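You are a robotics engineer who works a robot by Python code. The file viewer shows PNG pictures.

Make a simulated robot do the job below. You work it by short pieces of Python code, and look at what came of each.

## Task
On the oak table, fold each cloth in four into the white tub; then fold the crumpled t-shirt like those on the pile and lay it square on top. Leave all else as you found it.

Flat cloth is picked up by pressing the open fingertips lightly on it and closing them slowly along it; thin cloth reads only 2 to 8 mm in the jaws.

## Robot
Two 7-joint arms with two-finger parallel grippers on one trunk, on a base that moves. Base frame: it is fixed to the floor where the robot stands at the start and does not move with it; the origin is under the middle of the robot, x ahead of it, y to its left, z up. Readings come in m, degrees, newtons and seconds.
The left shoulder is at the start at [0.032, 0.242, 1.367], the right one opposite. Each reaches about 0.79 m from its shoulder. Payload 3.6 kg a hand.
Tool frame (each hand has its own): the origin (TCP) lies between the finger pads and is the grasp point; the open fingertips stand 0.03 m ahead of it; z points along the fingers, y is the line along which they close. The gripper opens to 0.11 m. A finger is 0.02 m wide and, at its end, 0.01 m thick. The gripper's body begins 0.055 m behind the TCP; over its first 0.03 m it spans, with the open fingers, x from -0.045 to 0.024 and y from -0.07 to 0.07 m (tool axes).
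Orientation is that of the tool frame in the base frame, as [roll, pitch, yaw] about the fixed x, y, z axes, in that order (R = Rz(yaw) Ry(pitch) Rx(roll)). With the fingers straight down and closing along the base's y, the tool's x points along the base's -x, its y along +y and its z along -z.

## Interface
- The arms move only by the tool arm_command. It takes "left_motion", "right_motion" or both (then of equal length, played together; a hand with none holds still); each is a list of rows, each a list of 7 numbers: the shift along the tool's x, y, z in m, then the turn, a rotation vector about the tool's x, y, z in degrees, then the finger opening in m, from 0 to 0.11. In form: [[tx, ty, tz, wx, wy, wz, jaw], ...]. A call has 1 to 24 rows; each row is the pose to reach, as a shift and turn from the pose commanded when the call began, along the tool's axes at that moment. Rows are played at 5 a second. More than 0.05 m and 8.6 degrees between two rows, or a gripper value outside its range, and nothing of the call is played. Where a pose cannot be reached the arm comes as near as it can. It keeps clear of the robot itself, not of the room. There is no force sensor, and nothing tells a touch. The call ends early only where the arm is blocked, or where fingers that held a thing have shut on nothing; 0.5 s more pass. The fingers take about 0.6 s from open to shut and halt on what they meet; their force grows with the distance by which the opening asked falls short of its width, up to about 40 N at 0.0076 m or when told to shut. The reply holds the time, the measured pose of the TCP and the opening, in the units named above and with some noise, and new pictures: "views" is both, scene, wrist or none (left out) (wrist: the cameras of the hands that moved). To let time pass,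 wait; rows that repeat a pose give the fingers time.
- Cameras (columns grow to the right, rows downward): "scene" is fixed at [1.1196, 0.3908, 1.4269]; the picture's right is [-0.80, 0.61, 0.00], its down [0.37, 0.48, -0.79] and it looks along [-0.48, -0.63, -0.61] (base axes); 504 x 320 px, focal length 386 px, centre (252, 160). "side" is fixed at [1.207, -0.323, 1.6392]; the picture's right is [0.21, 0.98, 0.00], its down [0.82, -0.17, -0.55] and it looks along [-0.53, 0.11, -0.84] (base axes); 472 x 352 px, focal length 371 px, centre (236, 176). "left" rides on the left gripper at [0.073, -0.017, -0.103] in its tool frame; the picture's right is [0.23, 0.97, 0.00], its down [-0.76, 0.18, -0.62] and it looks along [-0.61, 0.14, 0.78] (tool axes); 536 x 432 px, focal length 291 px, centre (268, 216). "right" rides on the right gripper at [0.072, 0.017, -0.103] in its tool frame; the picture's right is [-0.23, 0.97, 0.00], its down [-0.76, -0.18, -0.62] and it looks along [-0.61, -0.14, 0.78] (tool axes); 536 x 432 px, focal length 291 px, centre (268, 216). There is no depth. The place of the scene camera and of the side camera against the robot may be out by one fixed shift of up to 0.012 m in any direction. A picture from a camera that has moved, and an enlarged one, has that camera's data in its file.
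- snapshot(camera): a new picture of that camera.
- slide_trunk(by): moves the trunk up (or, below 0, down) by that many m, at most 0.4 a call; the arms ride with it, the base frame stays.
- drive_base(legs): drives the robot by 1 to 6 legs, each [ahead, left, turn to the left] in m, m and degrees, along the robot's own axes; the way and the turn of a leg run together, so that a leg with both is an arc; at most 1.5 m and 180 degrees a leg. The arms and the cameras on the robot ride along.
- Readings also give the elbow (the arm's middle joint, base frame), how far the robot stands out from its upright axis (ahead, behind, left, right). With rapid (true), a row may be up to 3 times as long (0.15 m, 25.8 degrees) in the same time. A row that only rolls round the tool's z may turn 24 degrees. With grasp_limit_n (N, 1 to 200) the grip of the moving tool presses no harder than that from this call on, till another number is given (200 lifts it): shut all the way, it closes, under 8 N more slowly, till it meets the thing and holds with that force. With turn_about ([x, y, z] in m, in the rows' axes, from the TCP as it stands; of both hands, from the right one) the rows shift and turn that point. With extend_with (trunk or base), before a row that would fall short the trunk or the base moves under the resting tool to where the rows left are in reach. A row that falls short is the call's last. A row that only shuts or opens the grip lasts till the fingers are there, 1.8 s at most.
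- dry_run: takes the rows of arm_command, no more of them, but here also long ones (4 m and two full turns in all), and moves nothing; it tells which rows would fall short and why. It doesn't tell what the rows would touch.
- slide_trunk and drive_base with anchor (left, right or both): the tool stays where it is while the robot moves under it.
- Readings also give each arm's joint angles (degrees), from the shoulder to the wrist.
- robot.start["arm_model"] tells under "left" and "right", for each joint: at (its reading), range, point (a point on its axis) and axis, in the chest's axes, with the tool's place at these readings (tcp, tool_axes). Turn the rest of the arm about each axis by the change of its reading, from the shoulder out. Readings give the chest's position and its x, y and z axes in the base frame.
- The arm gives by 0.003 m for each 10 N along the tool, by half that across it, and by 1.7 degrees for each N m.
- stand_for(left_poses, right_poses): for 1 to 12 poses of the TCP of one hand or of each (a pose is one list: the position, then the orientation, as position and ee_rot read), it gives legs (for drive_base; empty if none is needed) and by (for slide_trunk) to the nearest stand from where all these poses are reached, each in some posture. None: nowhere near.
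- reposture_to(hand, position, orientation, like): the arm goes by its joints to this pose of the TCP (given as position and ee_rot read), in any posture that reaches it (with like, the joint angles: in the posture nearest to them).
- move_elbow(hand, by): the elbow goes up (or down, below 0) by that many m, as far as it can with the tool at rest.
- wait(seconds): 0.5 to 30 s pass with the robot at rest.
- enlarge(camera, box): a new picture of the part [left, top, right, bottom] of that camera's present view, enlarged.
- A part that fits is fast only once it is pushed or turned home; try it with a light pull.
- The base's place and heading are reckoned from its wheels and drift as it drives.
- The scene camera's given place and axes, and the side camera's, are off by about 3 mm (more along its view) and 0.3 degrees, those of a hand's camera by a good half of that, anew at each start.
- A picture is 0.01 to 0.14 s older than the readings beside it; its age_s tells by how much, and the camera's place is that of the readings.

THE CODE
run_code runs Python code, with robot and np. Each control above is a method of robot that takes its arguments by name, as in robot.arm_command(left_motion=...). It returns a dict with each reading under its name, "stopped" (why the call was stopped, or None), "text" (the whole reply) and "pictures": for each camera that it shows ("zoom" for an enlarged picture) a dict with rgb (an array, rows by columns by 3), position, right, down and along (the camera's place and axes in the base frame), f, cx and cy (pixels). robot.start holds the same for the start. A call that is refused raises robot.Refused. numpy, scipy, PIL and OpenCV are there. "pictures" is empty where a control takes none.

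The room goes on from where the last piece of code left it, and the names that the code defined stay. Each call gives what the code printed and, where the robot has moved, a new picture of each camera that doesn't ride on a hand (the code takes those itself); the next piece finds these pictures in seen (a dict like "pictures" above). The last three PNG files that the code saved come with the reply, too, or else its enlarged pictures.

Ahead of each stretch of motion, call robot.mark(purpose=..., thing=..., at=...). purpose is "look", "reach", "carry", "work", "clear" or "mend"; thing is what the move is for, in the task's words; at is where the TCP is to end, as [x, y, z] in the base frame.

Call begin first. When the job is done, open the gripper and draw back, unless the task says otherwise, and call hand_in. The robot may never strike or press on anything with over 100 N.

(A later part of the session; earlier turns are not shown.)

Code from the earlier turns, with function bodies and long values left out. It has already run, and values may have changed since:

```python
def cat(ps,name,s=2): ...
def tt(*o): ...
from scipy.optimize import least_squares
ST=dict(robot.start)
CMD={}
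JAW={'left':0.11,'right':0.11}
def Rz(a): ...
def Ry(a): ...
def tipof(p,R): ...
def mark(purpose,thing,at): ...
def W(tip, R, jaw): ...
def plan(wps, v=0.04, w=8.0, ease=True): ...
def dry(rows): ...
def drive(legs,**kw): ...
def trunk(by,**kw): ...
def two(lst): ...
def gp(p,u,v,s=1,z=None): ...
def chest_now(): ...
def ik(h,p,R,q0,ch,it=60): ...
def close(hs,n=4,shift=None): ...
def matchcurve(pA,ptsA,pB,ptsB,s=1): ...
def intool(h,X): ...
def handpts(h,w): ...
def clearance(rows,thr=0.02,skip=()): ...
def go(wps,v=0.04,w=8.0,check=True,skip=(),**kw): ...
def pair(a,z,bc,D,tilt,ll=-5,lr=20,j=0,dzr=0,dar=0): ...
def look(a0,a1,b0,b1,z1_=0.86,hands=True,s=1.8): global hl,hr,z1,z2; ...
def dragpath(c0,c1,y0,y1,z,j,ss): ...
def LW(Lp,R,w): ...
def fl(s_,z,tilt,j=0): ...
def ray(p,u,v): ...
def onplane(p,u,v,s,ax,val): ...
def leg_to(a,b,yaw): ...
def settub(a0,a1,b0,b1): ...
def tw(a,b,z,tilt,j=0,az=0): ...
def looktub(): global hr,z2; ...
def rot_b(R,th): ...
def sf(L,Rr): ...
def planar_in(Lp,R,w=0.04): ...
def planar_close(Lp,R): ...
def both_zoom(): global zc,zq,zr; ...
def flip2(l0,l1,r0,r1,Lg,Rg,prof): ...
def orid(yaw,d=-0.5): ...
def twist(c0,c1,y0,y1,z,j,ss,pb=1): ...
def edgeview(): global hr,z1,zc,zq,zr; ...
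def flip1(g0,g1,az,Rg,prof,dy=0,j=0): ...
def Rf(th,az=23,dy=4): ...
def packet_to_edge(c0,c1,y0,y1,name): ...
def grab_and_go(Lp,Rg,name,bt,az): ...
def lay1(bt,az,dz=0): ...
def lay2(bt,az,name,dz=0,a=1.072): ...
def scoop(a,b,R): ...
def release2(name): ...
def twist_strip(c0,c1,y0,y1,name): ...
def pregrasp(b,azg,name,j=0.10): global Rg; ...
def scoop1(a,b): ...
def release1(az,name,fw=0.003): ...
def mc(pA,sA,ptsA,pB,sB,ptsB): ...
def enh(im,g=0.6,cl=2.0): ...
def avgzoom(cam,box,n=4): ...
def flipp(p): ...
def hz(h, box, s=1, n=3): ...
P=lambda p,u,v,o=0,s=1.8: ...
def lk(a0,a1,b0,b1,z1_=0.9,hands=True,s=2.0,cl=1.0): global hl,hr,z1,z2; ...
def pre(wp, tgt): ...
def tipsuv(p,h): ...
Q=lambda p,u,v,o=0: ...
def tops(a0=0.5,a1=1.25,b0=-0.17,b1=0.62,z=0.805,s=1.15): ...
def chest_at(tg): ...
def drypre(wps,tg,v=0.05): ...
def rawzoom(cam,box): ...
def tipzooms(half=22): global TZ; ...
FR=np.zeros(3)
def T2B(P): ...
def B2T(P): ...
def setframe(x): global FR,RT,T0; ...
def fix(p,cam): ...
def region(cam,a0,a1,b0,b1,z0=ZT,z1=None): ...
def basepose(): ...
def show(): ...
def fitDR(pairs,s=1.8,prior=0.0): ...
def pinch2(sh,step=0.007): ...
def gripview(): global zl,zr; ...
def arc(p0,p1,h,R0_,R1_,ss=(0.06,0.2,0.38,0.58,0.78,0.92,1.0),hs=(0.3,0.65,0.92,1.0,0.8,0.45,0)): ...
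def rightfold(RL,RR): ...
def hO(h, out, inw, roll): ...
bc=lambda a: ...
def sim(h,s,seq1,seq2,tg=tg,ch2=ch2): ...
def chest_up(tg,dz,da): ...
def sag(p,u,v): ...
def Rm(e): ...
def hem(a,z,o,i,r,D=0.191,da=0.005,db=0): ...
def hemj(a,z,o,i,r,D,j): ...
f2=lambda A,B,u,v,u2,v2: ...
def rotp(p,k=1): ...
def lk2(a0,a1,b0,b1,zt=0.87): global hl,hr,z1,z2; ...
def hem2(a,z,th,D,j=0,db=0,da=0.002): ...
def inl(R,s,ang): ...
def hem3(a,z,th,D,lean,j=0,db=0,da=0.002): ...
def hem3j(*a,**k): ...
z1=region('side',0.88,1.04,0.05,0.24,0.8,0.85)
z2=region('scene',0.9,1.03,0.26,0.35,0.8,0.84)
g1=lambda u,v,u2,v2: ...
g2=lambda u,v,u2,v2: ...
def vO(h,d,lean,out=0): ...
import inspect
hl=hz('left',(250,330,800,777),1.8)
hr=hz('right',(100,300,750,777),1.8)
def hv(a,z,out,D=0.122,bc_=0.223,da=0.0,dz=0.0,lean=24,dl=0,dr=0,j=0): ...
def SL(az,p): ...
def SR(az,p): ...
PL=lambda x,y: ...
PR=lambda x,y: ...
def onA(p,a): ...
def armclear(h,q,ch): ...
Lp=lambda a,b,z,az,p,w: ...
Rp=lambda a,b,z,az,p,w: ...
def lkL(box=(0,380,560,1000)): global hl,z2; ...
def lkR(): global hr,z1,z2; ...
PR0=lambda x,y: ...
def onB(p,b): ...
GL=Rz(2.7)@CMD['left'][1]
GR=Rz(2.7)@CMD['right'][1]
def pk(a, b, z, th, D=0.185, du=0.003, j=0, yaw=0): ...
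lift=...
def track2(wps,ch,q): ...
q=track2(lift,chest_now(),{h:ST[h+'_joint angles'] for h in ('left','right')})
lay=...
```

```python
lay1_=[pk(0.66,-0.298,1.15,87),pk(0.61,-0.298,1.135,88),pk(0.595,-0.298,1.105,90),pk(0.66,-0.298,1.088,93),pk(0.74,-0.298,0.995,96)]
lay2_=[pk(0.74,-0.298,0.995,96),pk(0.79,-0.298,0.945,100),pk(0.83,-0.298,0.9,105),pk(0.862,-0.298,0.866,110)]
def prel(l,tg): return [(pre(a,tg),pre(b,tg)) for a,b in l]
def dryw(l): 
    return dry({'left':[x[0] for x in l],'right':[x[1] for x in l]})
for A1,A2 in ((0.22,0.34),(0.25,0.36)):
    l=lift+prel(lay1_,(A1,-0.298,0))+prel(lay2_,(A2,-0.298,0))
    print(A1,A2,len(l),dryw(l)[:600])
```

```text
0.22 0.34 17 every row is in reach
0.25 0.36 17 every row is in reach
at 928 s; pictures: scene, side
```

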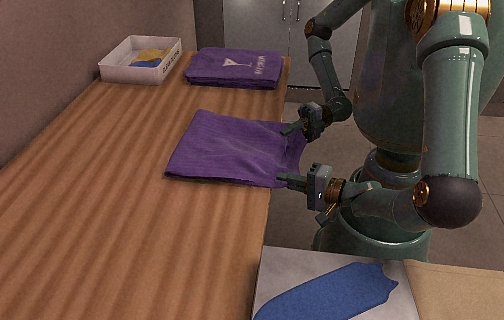

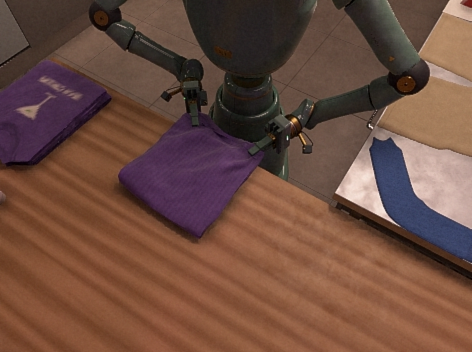

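```python
pile0={c:rawzoom(c,bx) for c,bx in (('scene',[175,35,305,117]),('side',[0,50,150,162]))}
mark('carry','t-shirt',(0.72,0.11,1.175))
go(two(lift[:5]),v=[0.012,0.02,0.025,0.025,0.02],w=5)
show();lk(0.6,0.9,0.03,0.4,1.15)
cat([enh(pile0['scene']['rgb'],0.55,1.0),enh(pile0['side']['rgb'],0.55,1.0)],'c.png',2)
```

```text
left tip [0.7595 0.3018 1.1016] err mm [-0.4 -0.7 -1.4] z [ 0.07 -0.3  -0.95] w 0.0053 q [  96.   42.  -72.   87.  135. -113.   -9.] elb [0.53 0.54 1.23]
right tip [0.7605 0.1171 1.0968] err mm [ 0.3 -0.4 -0.2] z [ 0.02  0.69 -0.73] w 0.0083 q [ 134.   11. -146.   83.    2.   48.   73.] elb [ 0.54 -0.18  1.39]
base [ 0.219  0.103 -0.007] chest [0.2603 0.1051 1.222 ] trunk [-0.335, 0.428] t 933.9
at 935 s; pictures: scene, side, a.png, b.png, c.png
```

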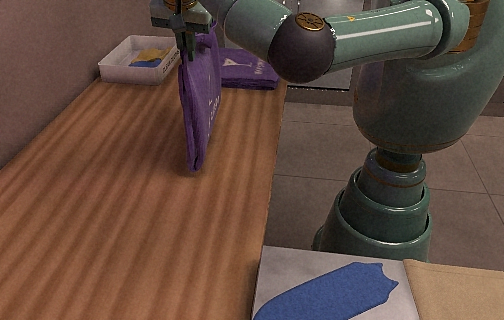

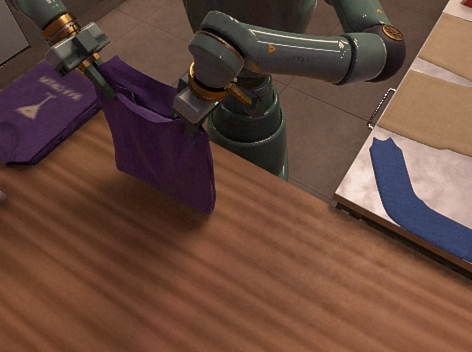

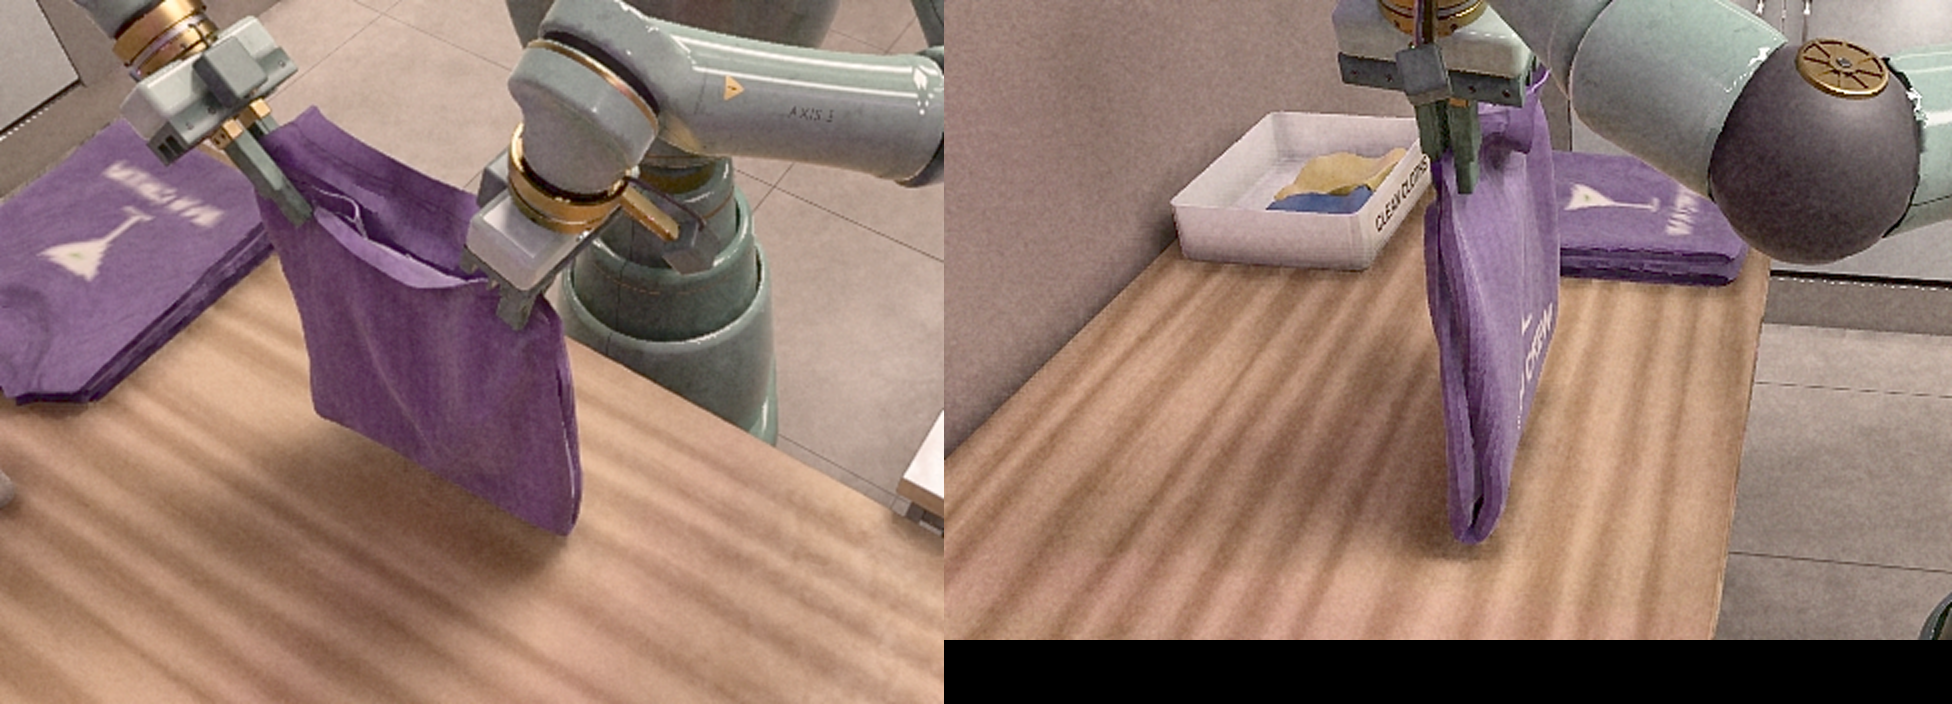

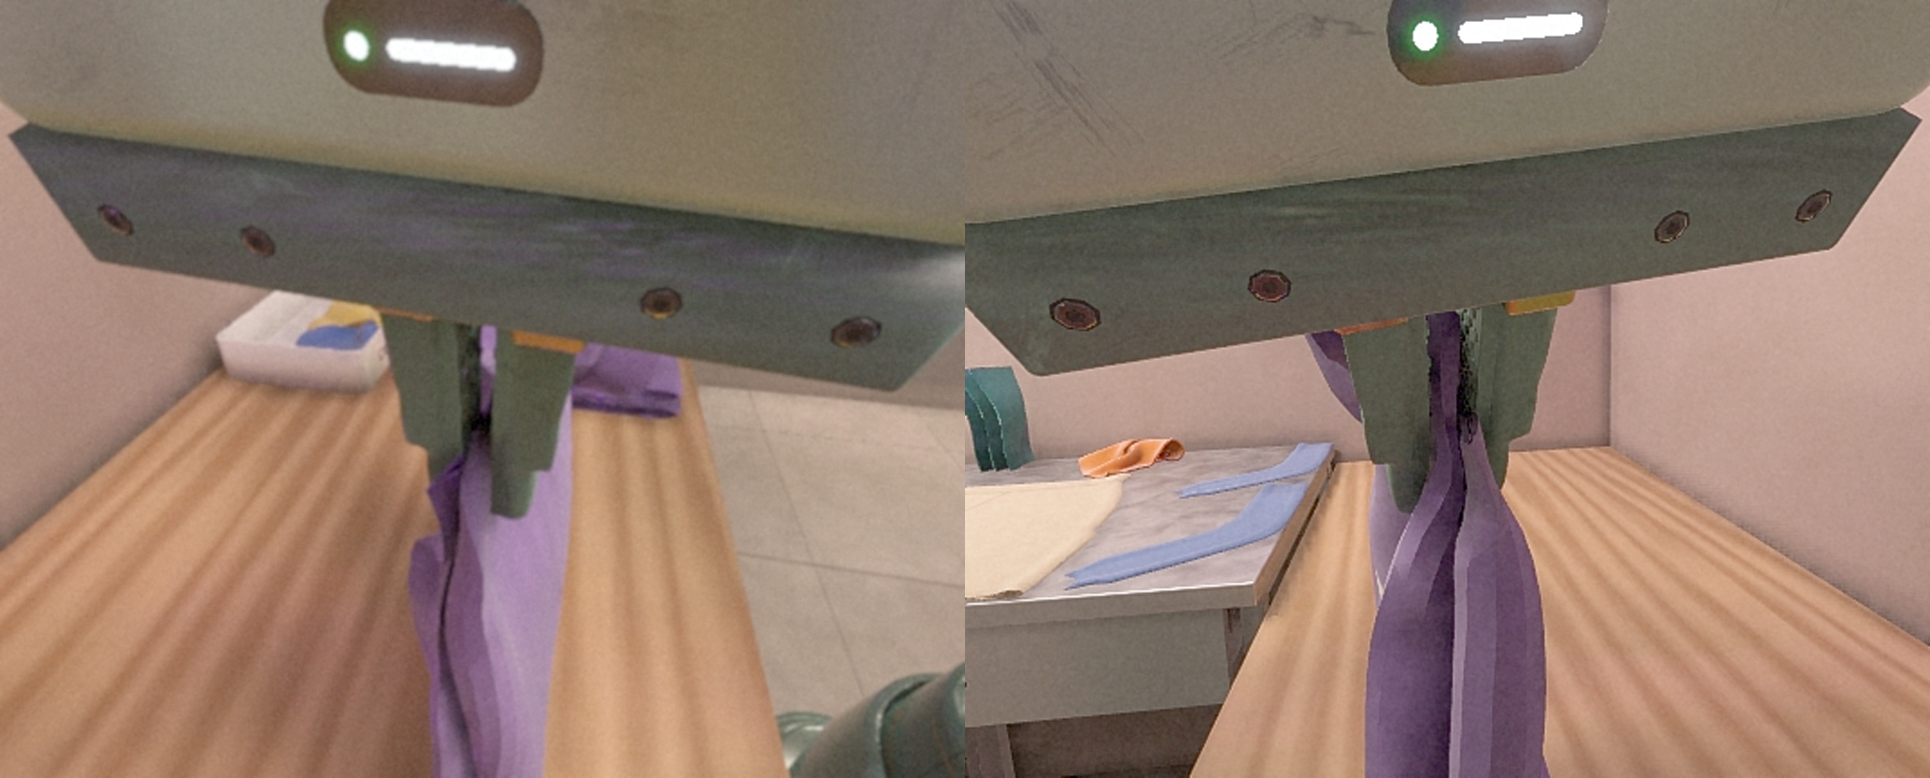

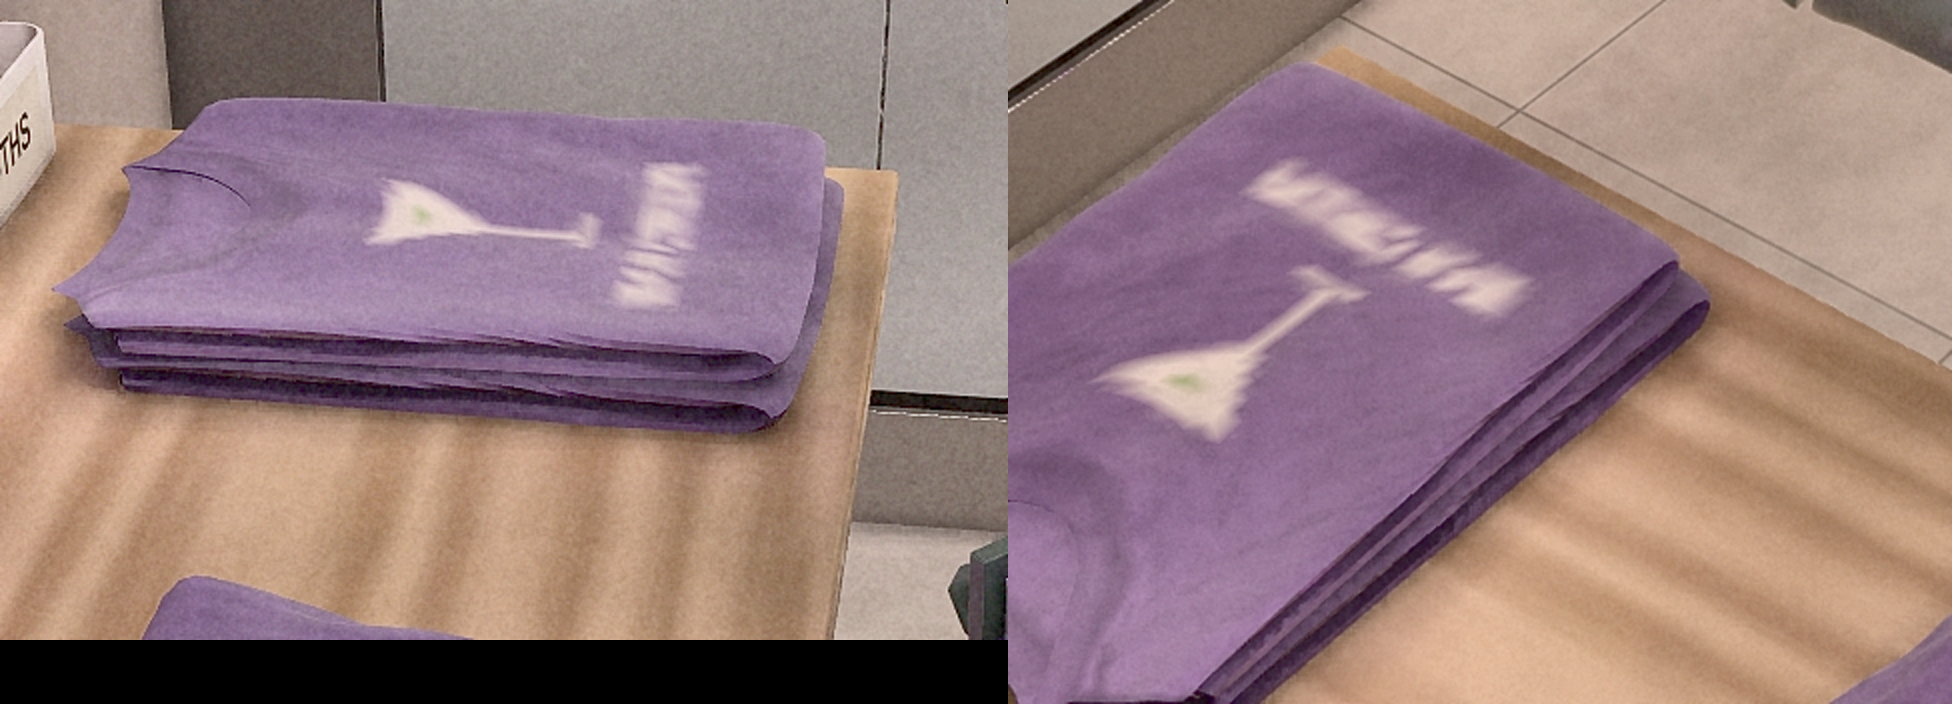

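```python
print('hang L',tt(P(z1,570,535,0,2),P(z2,1472,543,944,2)))
print('hang R',onA(P(z1,318,414,0,2),0.765),onA(P(z1,318,414,0,2),0.755))
ps=fix(pile0['scene'],'scene');pd=fix(pile0['side'],'side')
print('top shirt L fold',tt(P(ps,783,362,0,2),P(pd,1678,264,1008,2)))
print('low shirt L fold',tt(P(ps,777,415,0,2),P(pd,1709,303,1008,2)))
print('top shirt R fold',tt(P(ps,820,135,0,2),P(pd,1302,65,1008,2)))
print('glass foot',tt(P(ps,588,230,0,2),P(pd,1330,285,1008,2)),'olive',tt(P(ps,422,216,0,2),P(pd,1186,381,1008,2)))
print('L shoulder',tt(P(ps,90,325,0,2),P(pd,1197,690,1008,2)),'hem corner',tt(P(ps,118,340,0,2),P(pd,1216,692,1008,2)))
for n,(u,v) in {'Lneck':(53,289),'Rneck':(123,167),'Rshoulder':(215,101)}.items(): print(n,gp(ps,u,v,2,0.838),gp(ps,u,v,2,0.845))
```

```text
hang L (array([0.7648, 0.3355, 0.8165]), array([0.0015, 0.0015]))
hang R [ 0.765  -0.005   0.7375] [ 0.755  -0.0244  0.7094]
top shirt L fold (array([ 0.601 , -0.1728,  0.8266]), array([0.0018, 0.0018]))
low shirt L fold (array([ 0.6016, -0.1589,  0.8077]), array([0.0014, 0.0014]))
top shirt R fold (array([ 0.6038, -0.4369,  0.828 ]), array([0.0006, 0.0006]))
glass foot (array([ 0.7061, -0.2999,  0.8291]), array([0.0007, 0.0007])) olive (array([ 0.7877, -0.3046,  0.8307]), array([0.0007, 0.0007]))
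L shoulder (array([ 0.9081, -0.1454,  0.8417]), array([0.0028, 0.0028])) hem corner (array([ 0.8998, -0.1519,  0.8298]), array([0.0003, 0.0003]))
Lneck [ 0.9381 -0.1826  0.838 ] [ 0.9331 -0.1679  0.845 ]
Rneck [ 0.943  -0.3255  0.838 ] [ 0.9379 -0.309   0.845 ]
Rshoulder [ 0.918  -0.4167  0.838 ] [ 0.9132 -0.3992  0.845 ]
at 935 s; pictures: none, as the robot has not moved
```

```python
tg=(0.235,-0.298,0)
mark('carry','t-shirt',(0.63,-0.30,1.17))
go(two([pk(0.755,0.185,1.13,84),pk(0.72,0.145,1.145,86),pk(0.665,0.112,1.147,87),pk(0.625,0.103,1.147,88)]),v=[0.02,0.025,0.02,0.012],w=5)
drive([leg_to(*tg)]);JAW['left']=JAW['right']=0
robot.wait(seconds=0.8)
show();lk(0.52,0.98,-0.47,-0.12,1.15);
```

```text
left tip [ 0.6433 -0.2067  1.1502] err mm [0. 0. 0.] z [-0.07 -0.29 -0.95] w 0.0053 q [ 108.   38.  -77.  109.  149. -110.   19.] elb [0.55 0.11 1.28]
right tip [ 0.6445 -0.3913  1.1444] err mm [0. 0. 0.] z [-0.08  0.69 -0.72] w 0.0083 q [ 138.   50. -126.  115.  -45.   57.  109.] elb [ 0.48 -0.76  1.35]
base [ 0.236 -0.296  0.293] chest [ 0.2784 -0.2984  1.2224] trunk [-0.336, 0.427] t 941.4
at 942 s; pictures: scene, side, a.png, b.png
```

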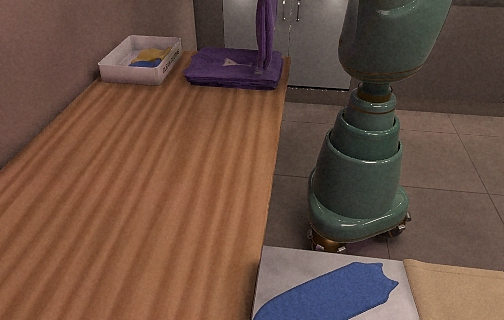

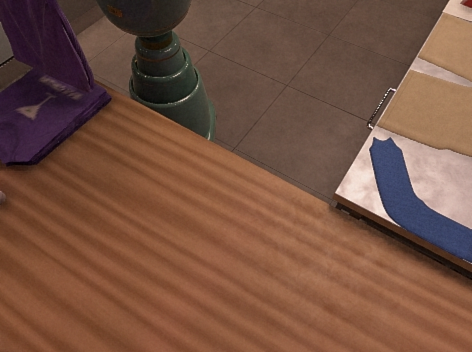

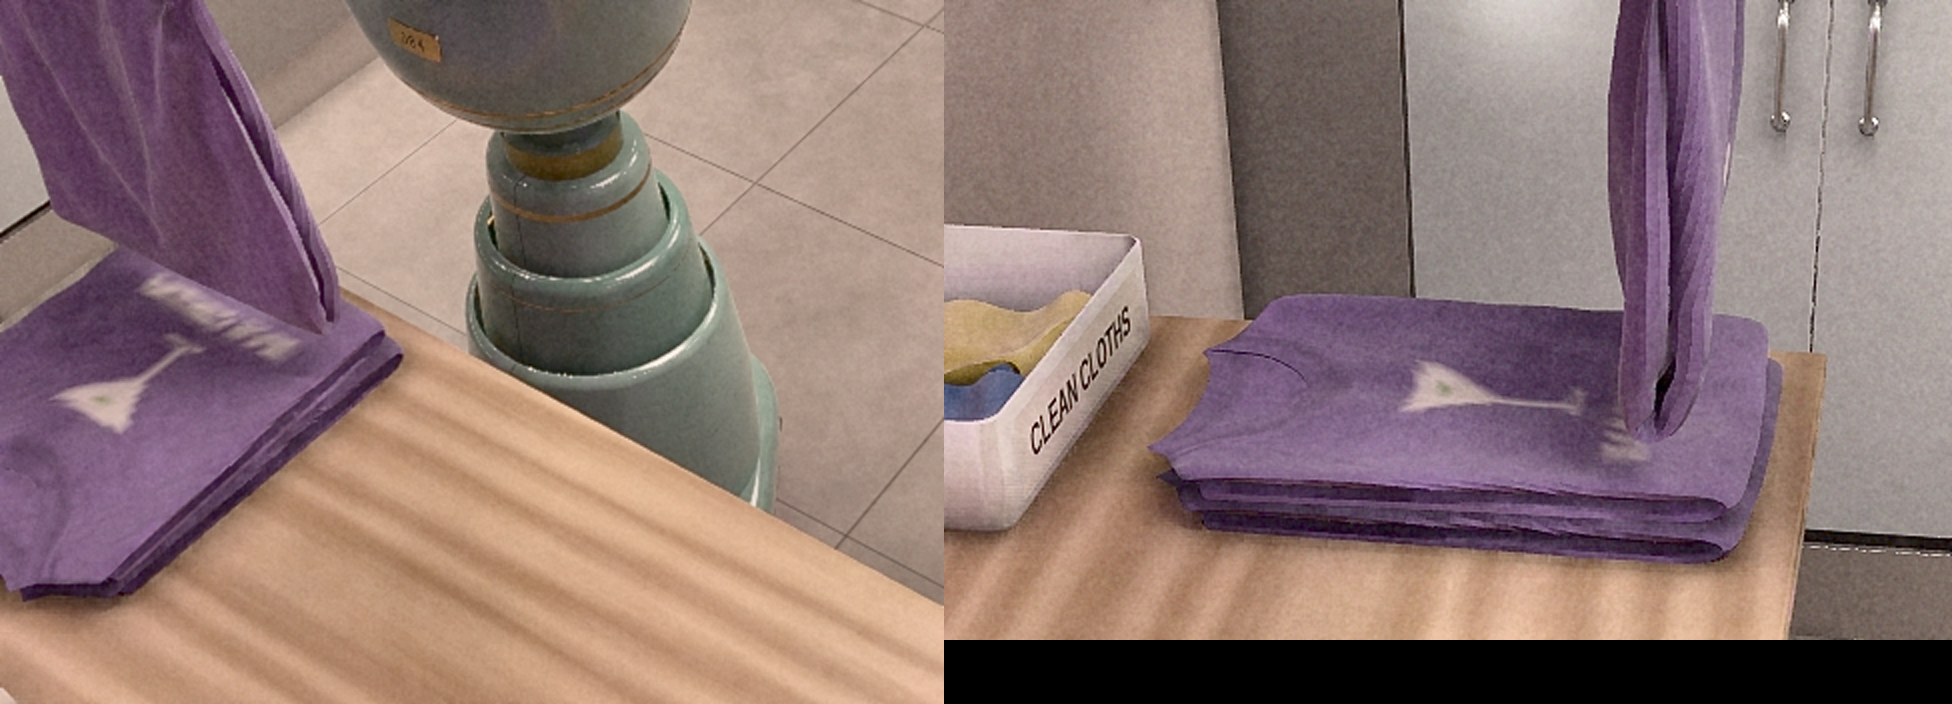

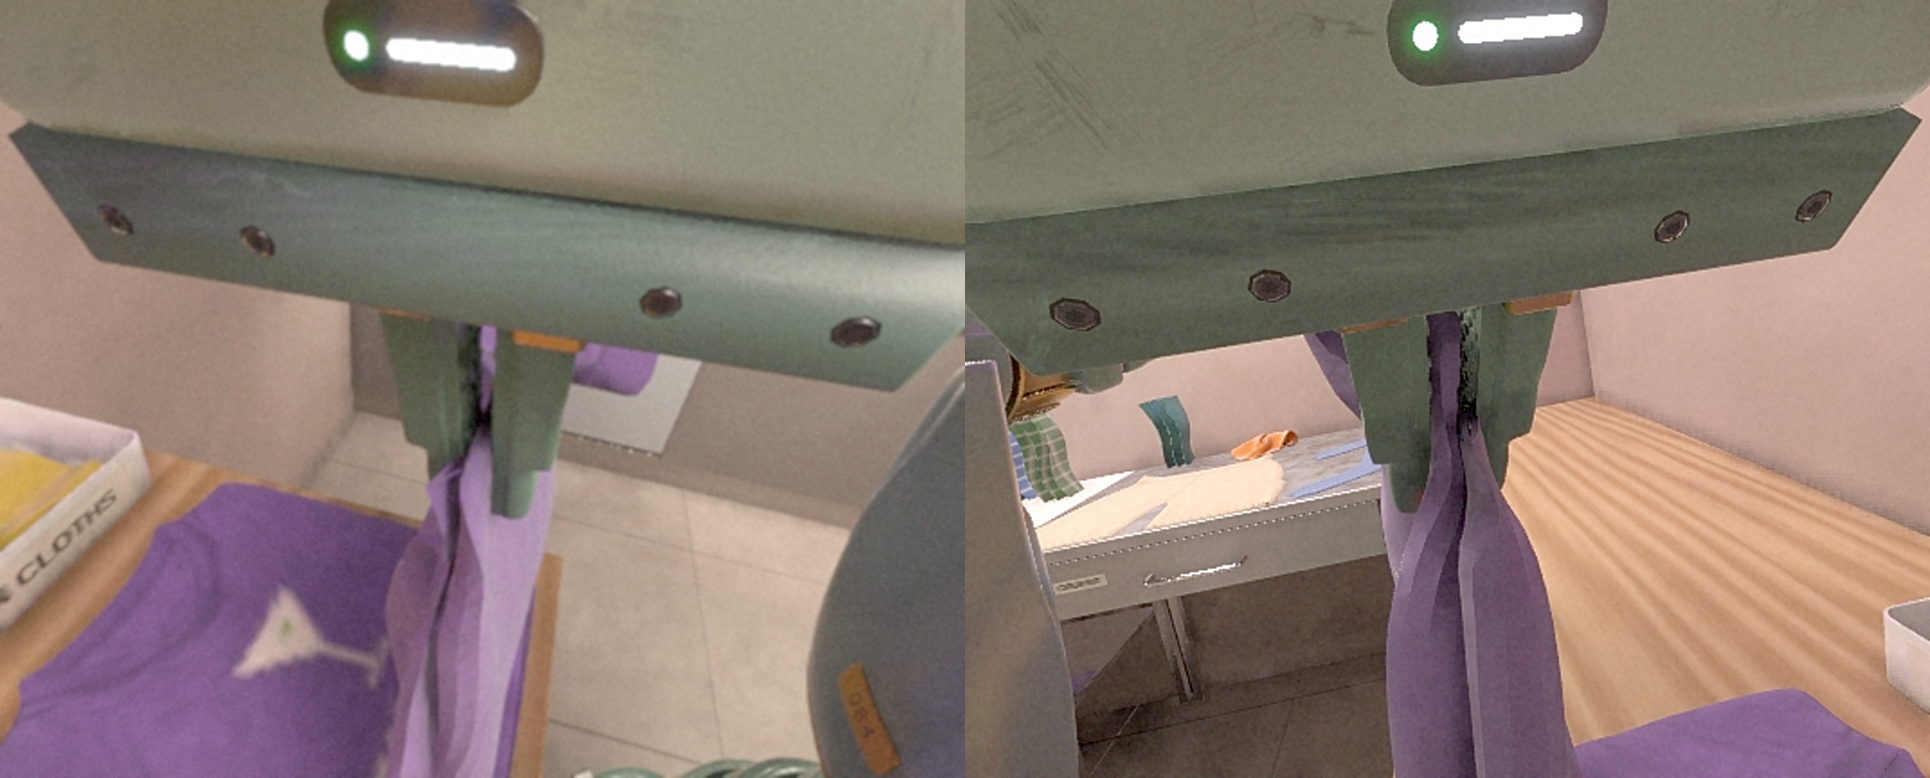

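```python
tc=gp(z2,1826-944,354,2,0.8);print('table corner',tc,gp(pd,1337-1008,48,2,0.8))
print('tub corner R',gp(z2,1139-944,236,2,0.868),'L',gp(z2,985-944,421,2,0.868))
print('hand: corner',gp(hl,562,557,1.8,0.8),'olive',gp(hl,287,627,1.8,0.8307),'tubR',gp(hl,135,431,1.8,0.868),'tubL',gp(hr,1885-965,607,1.8,0.868),'edge',gp(hl,542,770,1.8,0.8))
print('hang L',tt(P(z1,328,333,0,2),P(z2,1657,438,944,2)))
for z in (0.86,0.865,0.87): print('hang R',gp(z1,53,213,2,z))
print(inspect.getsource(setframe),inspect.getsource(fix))
```

```text
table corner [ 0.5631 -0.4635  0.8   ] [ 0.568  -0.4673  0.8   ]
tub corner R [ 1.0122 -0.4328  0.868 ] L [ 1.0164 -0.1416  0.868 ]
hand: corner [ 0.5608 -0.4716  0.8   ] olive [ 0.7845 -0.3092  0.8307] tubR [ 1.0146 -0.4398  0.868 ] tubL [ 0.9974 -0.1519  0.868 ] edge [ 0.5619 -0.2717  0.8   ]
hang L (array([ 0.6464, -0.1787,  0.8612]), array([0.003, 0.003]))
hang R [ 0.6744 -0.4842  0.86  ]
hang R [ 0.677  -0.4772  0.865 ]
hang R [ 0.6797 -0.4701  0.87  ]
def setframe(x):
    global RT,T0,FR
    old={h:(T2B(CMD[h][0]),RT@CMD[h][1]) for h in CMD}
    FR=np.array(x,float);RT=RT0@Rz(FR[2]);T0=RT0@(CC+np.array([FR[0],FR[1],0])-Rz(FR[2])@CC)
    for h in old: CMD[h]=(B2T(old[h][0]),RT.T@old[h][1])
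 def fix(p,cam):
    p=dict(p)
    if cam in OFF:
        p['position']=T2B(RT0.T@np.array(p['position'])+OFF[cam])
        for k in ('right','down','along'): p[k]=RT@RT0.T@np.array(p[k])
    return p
at 942 s; pictures: none, as the robot has not moved
```

```python
LM=[((562,557),(0.565,-0.4645,0.8)),((287,627),(0.7877,-0.3046,0.8307)),((135,431),(1.0122,-0.4328,0.868))]
x0=FR.copy();hl_=dict(hl)
def f_(x):
    setframe(x);return np.concatenate([(gp(hl_,u,v,1.8,X[2])-np.array(X))[:2] for (u,v),X in LM]+[[(gp(hl_,542,770,1.8,0.8)[0]-0.565)],0.003*(x-x0)[2:]])
r=least_squares(f_,x0);setframe(r.x);print(x0,FR,np.round(r.fun*1000,1))
show()
z3=region('side',0.58,0.72,-0.48,-0.15,0.82,0.93);z4=region('scene',0.58,0.72,-0.48,-0.15,0.82,0.93)
cat([enh(z3['rgb'],0.5,1.5),enh(z4['rgb'],0.5,1.5)],'a.png',2)
```

```text
[-0.0003  0.0035  2.9066] [-0.003  -0.0036  3.0099] [-2.4 -0.5 -1.1  1.6  4.3 -1.2 -0.8  0.3]
left tip [ 0.6456 -0.2002  1.1502] err mm [-0.  0.  0.] z [-0.07 -0.29 -0.95] w 0.0053 q [ 108.   38.  -77.  109.  149. -110.   19.] elb [0.55 0.12 1.28]
right tip [ 0.6465 -0.3848  1.1444] err mm [0. 0. 0.] z [-0.08  0.69 -0.72] w 0.0083 q [ 138.   50. -126.  115.  -45.   57.  109.] elb [ 0.48 -0.75  1.35]
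base [ 0.238 -0.289  0.19 ] chest [ 0.2806 -0.2912  1.2224] trunk [-0.336, 0.427] t 941.4
at 942 s; pictures: a.png
```

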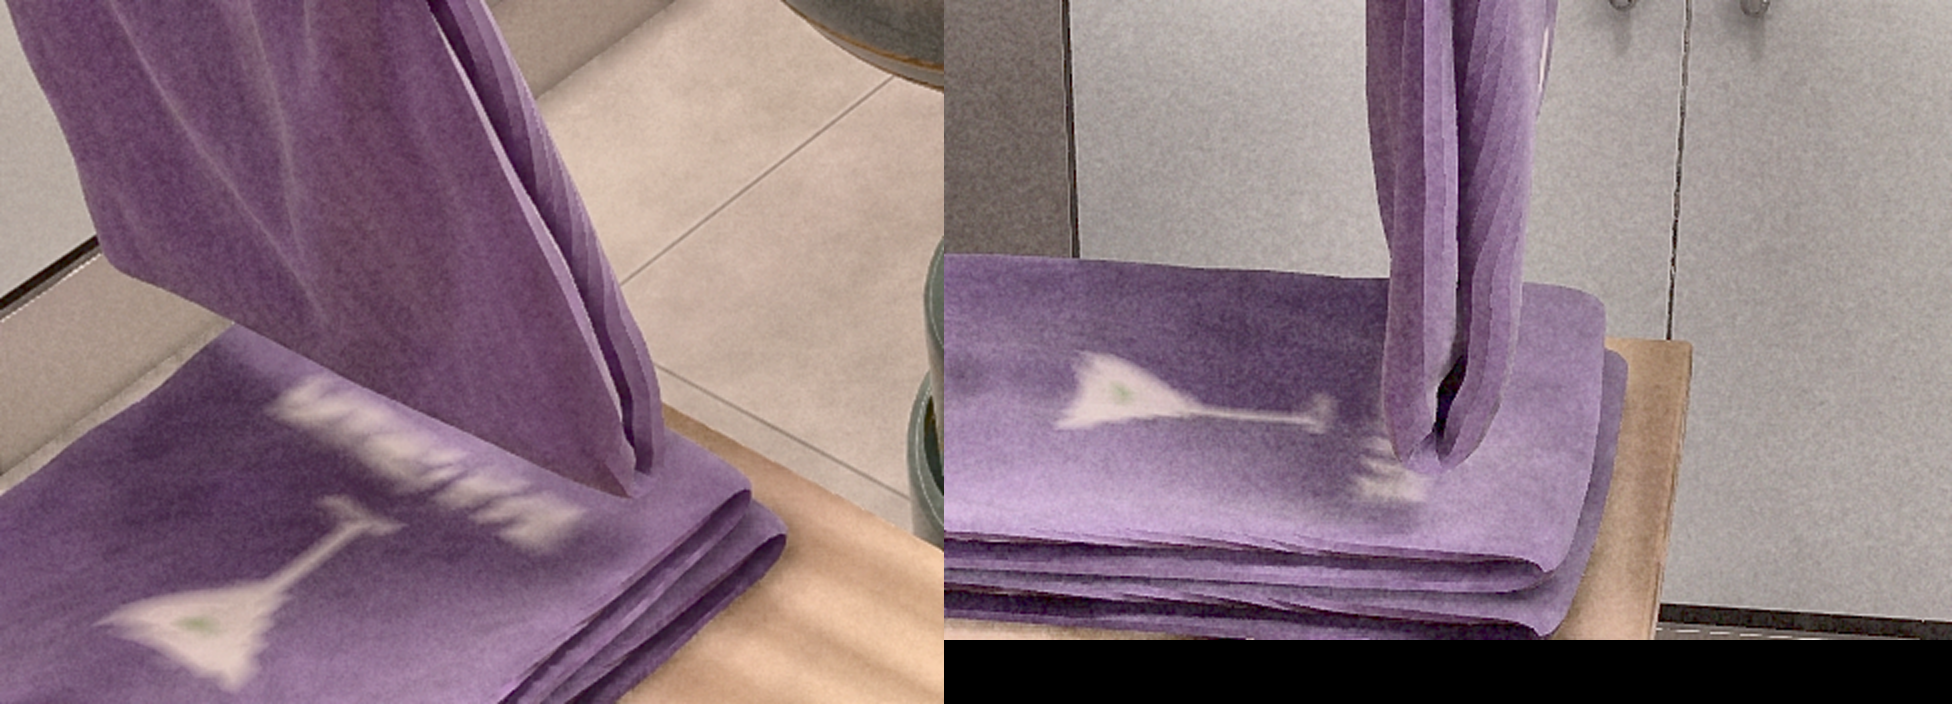

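```python
A=tt(P(z3,630,497,0,2),P(z4,1408,467,944,2));Bq=tt(P(z3,652,472,0,2),P(z4,1455,465,944,2));print(A,Bq)
for z in (0.86,0.87,0.88,0.89): 
    X=gp(z3,112,266,2,z);print(X,np.linalg.norm(X-A[0]))
print('scene cam',B2T(z4['position']),'side cam',B2T(z3['position']))
for b in (-0.46,-0.32,-0.18): print(b,onB(P(z4,1388,280,944,2),b),onB(P(z4,1523,280,944,2),b))
```

```text
(array([ 0.6555, -0.1722,  0.8664]), array([0.0001, 0.0001])) (array([ 0.6389, -0.1766,  0.8656]), array([0.0005, 0.0005]))
[ 0.6747 -0.4779  0.86  ] 0.3064258237518099
[ 0.68   -0.4638  0.87  ] 0.29272845524337565
[ 0.6853 -0.4498  0.88  ] 0.27952652764230695
[ 0.6905 -0.4357  0.89  ] 0.2668935722376097
scene cam [0.5174 1.0568 1.4269] side cam [1.0859 0.6189 1.6392]
-0.46 [ 0.698  -0.46    0.8226] [ 0.6383 -0.46    0.8258]
-0.32 [ 0.6813 -0.32    0.8784] [ 0.6272 -0.32    0.8813]
-0.18 [ 0.6646 -0.18    0.9342] [ 0.616  -0.18    0.9368]
at 942 s; pictures: none, as the robot has not moved
```

```python
mark('carry','t-shirt',(0.59,-0.296,1.14))
go(two([pk(0.61,-0.295,1.142,89,du=0.005,yaw=-3),pk(0.59,-0.296,1.13,89,du=0.007,yaw=-5),pk(0.587,-0.296,1.118,89,du=0.007,yaw=-5)]),v=[0.012,0.008,0.005],w=4)
show()
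def lkP(a0=0.56,a1=0.72,zt=0.92):
    global z3,z4
    z3=region('side',a0,a1,-0.48,-0.15,0.8,zt);z4=region('scene',a0,a1,-0.48,-0.15,0.8,zt)
    cat([enh(z3['rgb'],0.5,1.5),enh(z4['rgb'],0.5,1.5)],'a.png',2)
lkP()
```

```text
left tip [ 0.5956 -0.204   1.1248] err mm [ 0.  -0.  -0.2] z [-0.12 -0.29 -0.95] w 0.0053 q [ 104.   40.  -76.  120.  147. -106.   20.] elb [0.55 0.13 1.26]
right tip [ 0.5779 -0.3889  1.1113] err mm [-0.4 -0.8  0.3] z [-0.03  0.69 -0.72] w 0.0083 q [ 140.   59. -128.  134.  -58.   46.  131.] elb [ 0.45 -0.79  1.33]
base [ 0.238 -0.289  0.19 ] chest [ 0.2808 -0.2916  1.2222] trunk [-0.336, 0.427] t 944.9
at 945 s; pictures: scene, side, a.png
```

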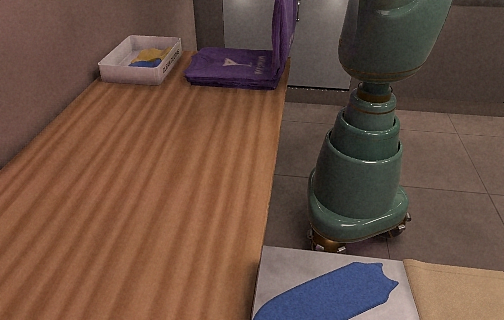

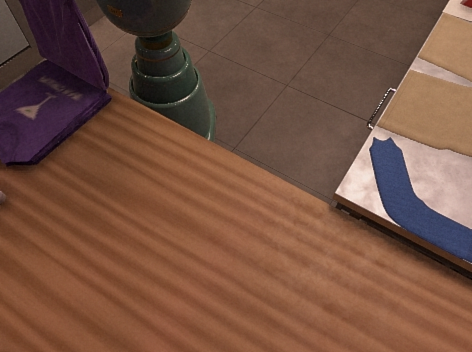

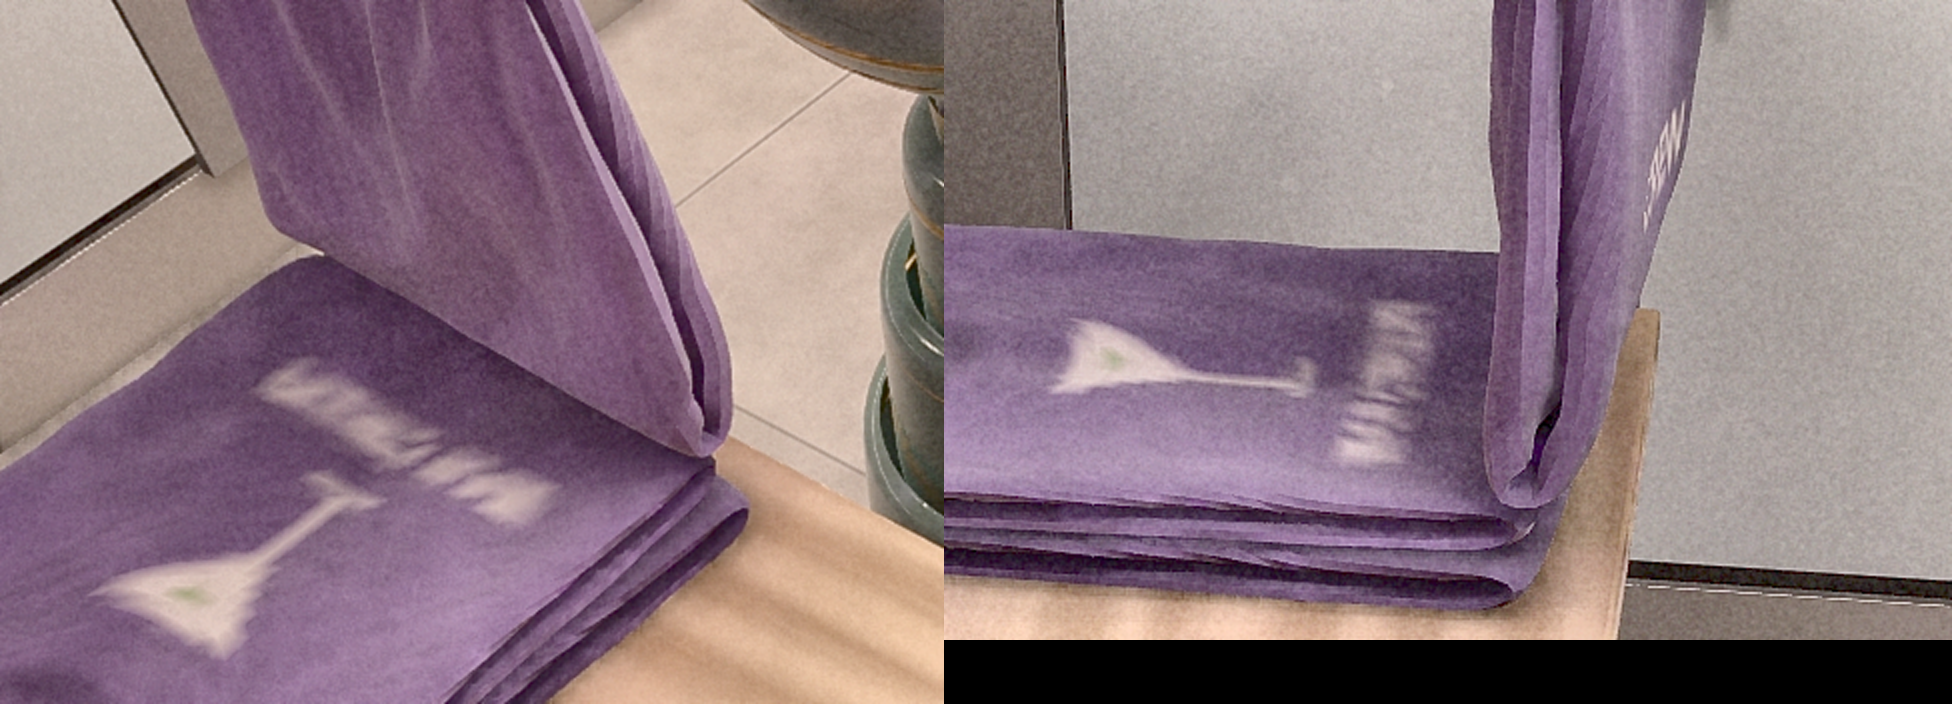

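```python
A=tt(P(z3,706,457,0,2),P(z4,1510,505,944,2));print(A)
for z in (0.83,0.84,0.85,0.86): 
    X=gp(z3,276,230,2,z);print(X,np.linalg.norm(X-A[0]), gp(z3,500,355,2,z))
print('pile R',gp(z3,312,258,2,0.828),'L',gp(z3,714,462,2,0.8266))
```

```text
(array([ 0.607 , -0.1669,  0.8402]), array([0.0003, 0.0003]))
[ 0.602  -0.4646  0.83  ] 0.2979418776510932 [ 0.6048 -0.3059  0.83  ]
[ 0.608  -0.4512  0.84  ] 0.28433797398483523 [ 0.6108 -0.2945  0.84  ]
[ 0.614  -0.4378  0.85  ] 0.2712137613980575 [ 0.6167 -0.2831  0.85  ]
[ 0.6199 -0.4245  0.86  ] 0.2586422726932007 [ 0.6227 -0.2717  0.86  ]
pile R [ 0.6052 -0.4363  0.828 ] L [ 0.5995 -0.1746  0.8266]
at 945 s; pictures: none, as the robot has not moved
```

```python
mark('carry','t-shirt',(0.745,-0.295,1.025))
wp=[pk(0.582,-0.288,1.119,89,du=0.007,yaw=-5),pk(0.583,-0.288,1.111,89,du=0.006,yaw=-5),pk(0.62,-0.29,1.102,92,du=0.005,yaw=-3.5),pk(0.665,-0.292,1.076,95,du=0.004,yaw=-2),pk(0.705,-0.294,1.038,96,du=0.0035,yaw=-1),pk(0.742,-0.295,0.998,97,du=0.003,yaw=0)]
go(two(wp),v=[0.005,0.004,0.012,0.016,0.016,0.016],w=4)
show();lkP(0.56,0.8,0.98)
```

```text
left tip [ 0.7432 -0.2024  1.0001] err mm [ 0.6  0.1 -0.8] z [-0.22 -0.3  -0.93] w 0.0053 q [  89.   27.  -80.   79.  138. -109.   -3.] elb [0.59 0.07 1.18]
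right tip [ 0.7413 -0.3878  0.9943] err mm [-0.1 -0.3 -0.8] z [-0.19  0.69 -0.7 ] w 0.0083 q [ 106.   38. -119.   84.  -47.   66.   90.] elb [ 0.56 -0.7   1.25]
base [ 0.238 -0.289  0.19 ] chest [ 0.2808 -0.2917  1.2222] trunk [-0.336, 0.427] t 950.3
at 950 s; pictures: scene, side, a.png
```

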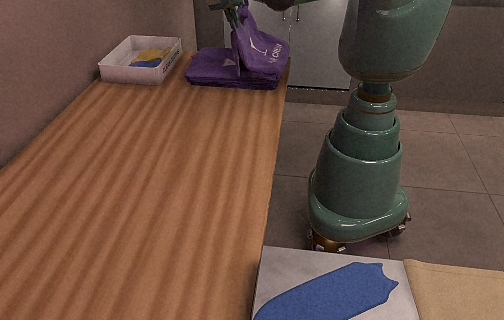

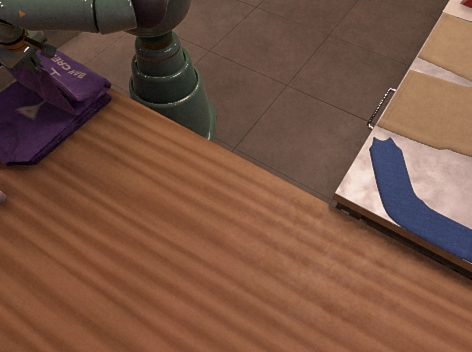

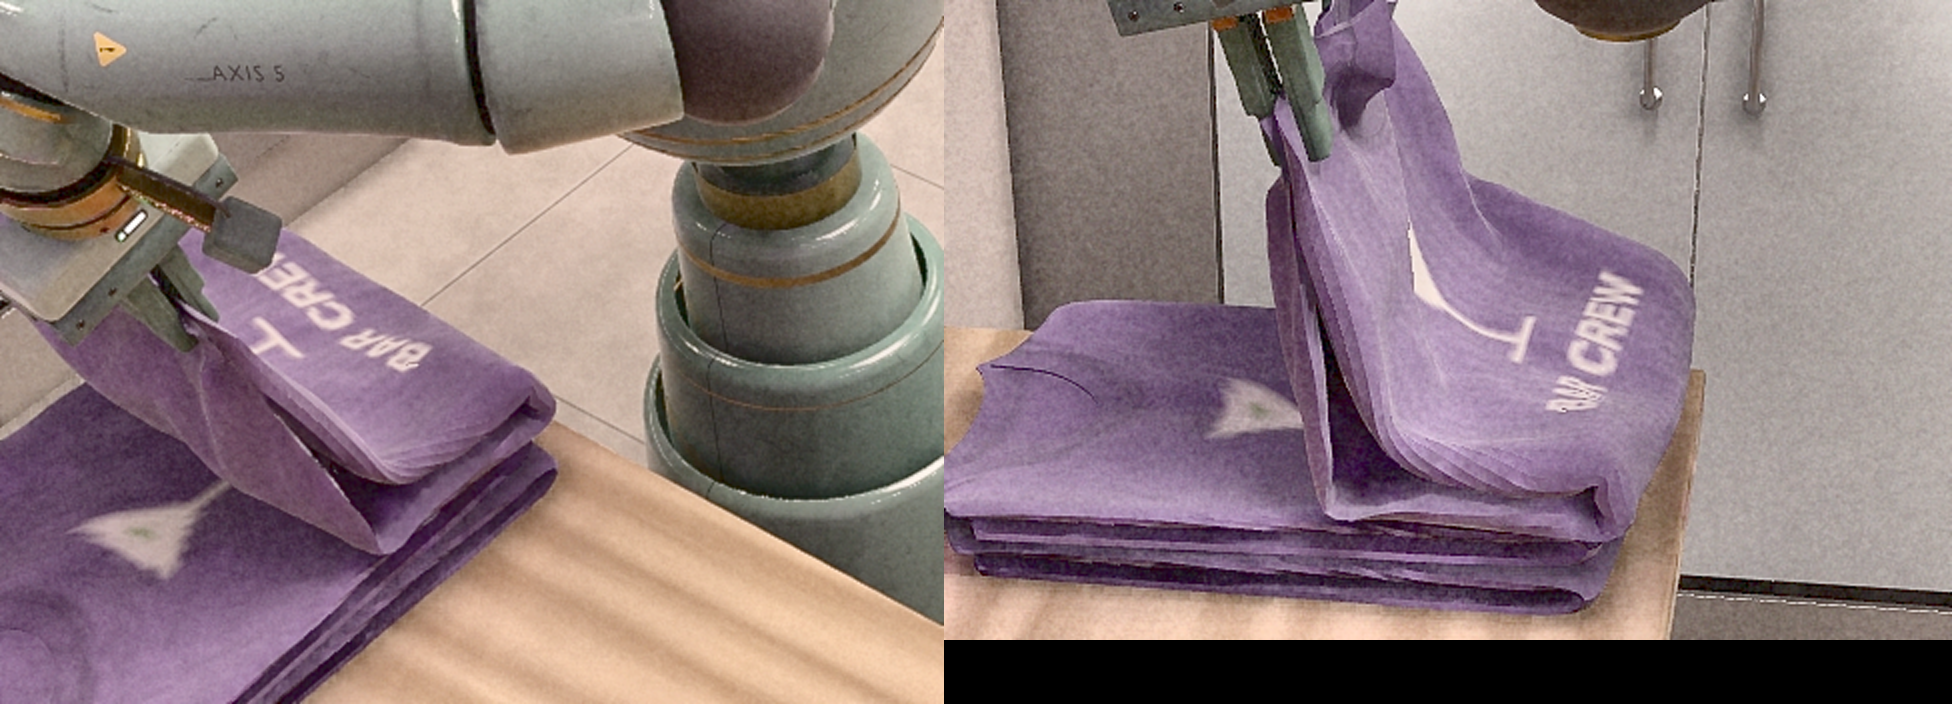

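```python
print('L fold',tt(P(z3,540,398,0,2),P(z4,1600,490,944,2)),tt(P(z3,553,415,0,2),P(z4,1612,535,944,2)),'hem bend',tt(P(z3,385,553,0,2),P(z4,1335,518,944,2)))
tg=(0.35,-0.293,0)
rest=[pk(0.742,-0.295,0.998,97),pk(0.79,-0.296,0.952,101,yaw=0.5),pk(0.83,-0.296,0.915,106,yaw=1),pk(0.858,-0.297,0.885,112,yaw=1),pk(0.872,-0.297,0.866,118,yaw=1),pk(0.875,-0.297,0.862,124,yaw=1)]
print(dryw(prel(rest,tg))[:700])
print(clearance(plan(two(rest),0.02,5),skip=('table',)))
```

```text
L fold (array([ 0.5987, -0.1526,  0.8672]), array([0.0005, 0.0005])) (array([ 0.5917, -0.1575,  0.8438]), array([0.0008, 0.0008])) hem bend (array([ 0.7248, -0.1637,  0.8405]), array([0.0002, 0.0002]))
left hand would fall short: row 5, 6 (row 5: the arm is stretched; short by 0.006 m and 1.0 degrees; the last pose is in reach with the trunk moved by -0.15 m; with extend_with the robot looks for a place from which the rows are in reach)
right hand would fall short: row 6 (row 6: the arm is stretched; short by 0.006 m and 5.0 degrees; the last pose is in reach with the trunk moved by -0.1 m; with extend_with the robot looks for a place from which the rows are in reach)
{}
at 950 s; pictures: scene, side
```

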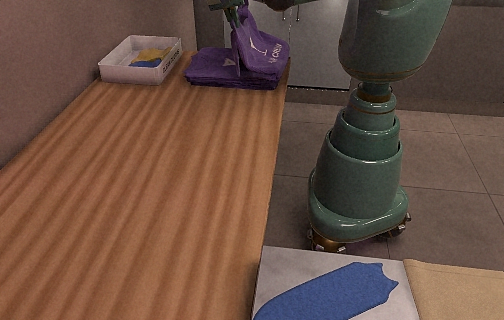

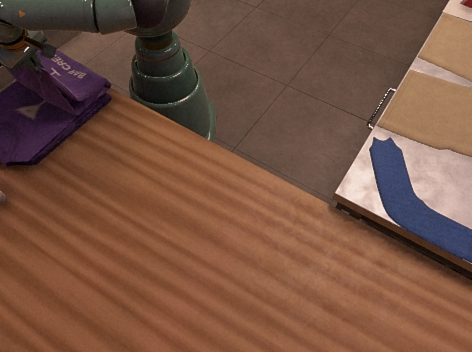

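```python
mark('carry','t-shirt',(0.868,-0.297,0.912))
drive([leg_to(0.355,-0.293,0)],anchor='both');JAW['left']=JAW['right']=0
trunk(-0.07,anchor='both');JAW['left']=JAW['right']=0
show();lk(0.56,0.98,-0.47,-0.13,1.0)
print(dry(plan(two(rest[1:]),0.02,5))[:500])
```

```text
left tip [ 0.7443 -0.2023  1.0001] err mm [0. 0. 0.] z [-0.22 -0.3  -0.93] w 0.0053 q [ 100.   41.  -78.  116.  144. -104.   19.] elb [0.69 0.13 1.15]
right tip [ 0.7422 -0.3883  0.9952] err mm [0. 0. 0.] z [-0.19  0.69 -0.7 ] w 0.0083 q [ 130.   53. -124.  122.  -51.   52.  116.] elb [ 0.63 -0.77  1.23]
base [ 0.356 -0.297  0.39 ] chest [ 0.4215 -0.296   1.1503] trunk [-0.263, 0.5] t 955.3
every row is in reach
at 956 s; pictures: scene, side, a.png, b.png
```

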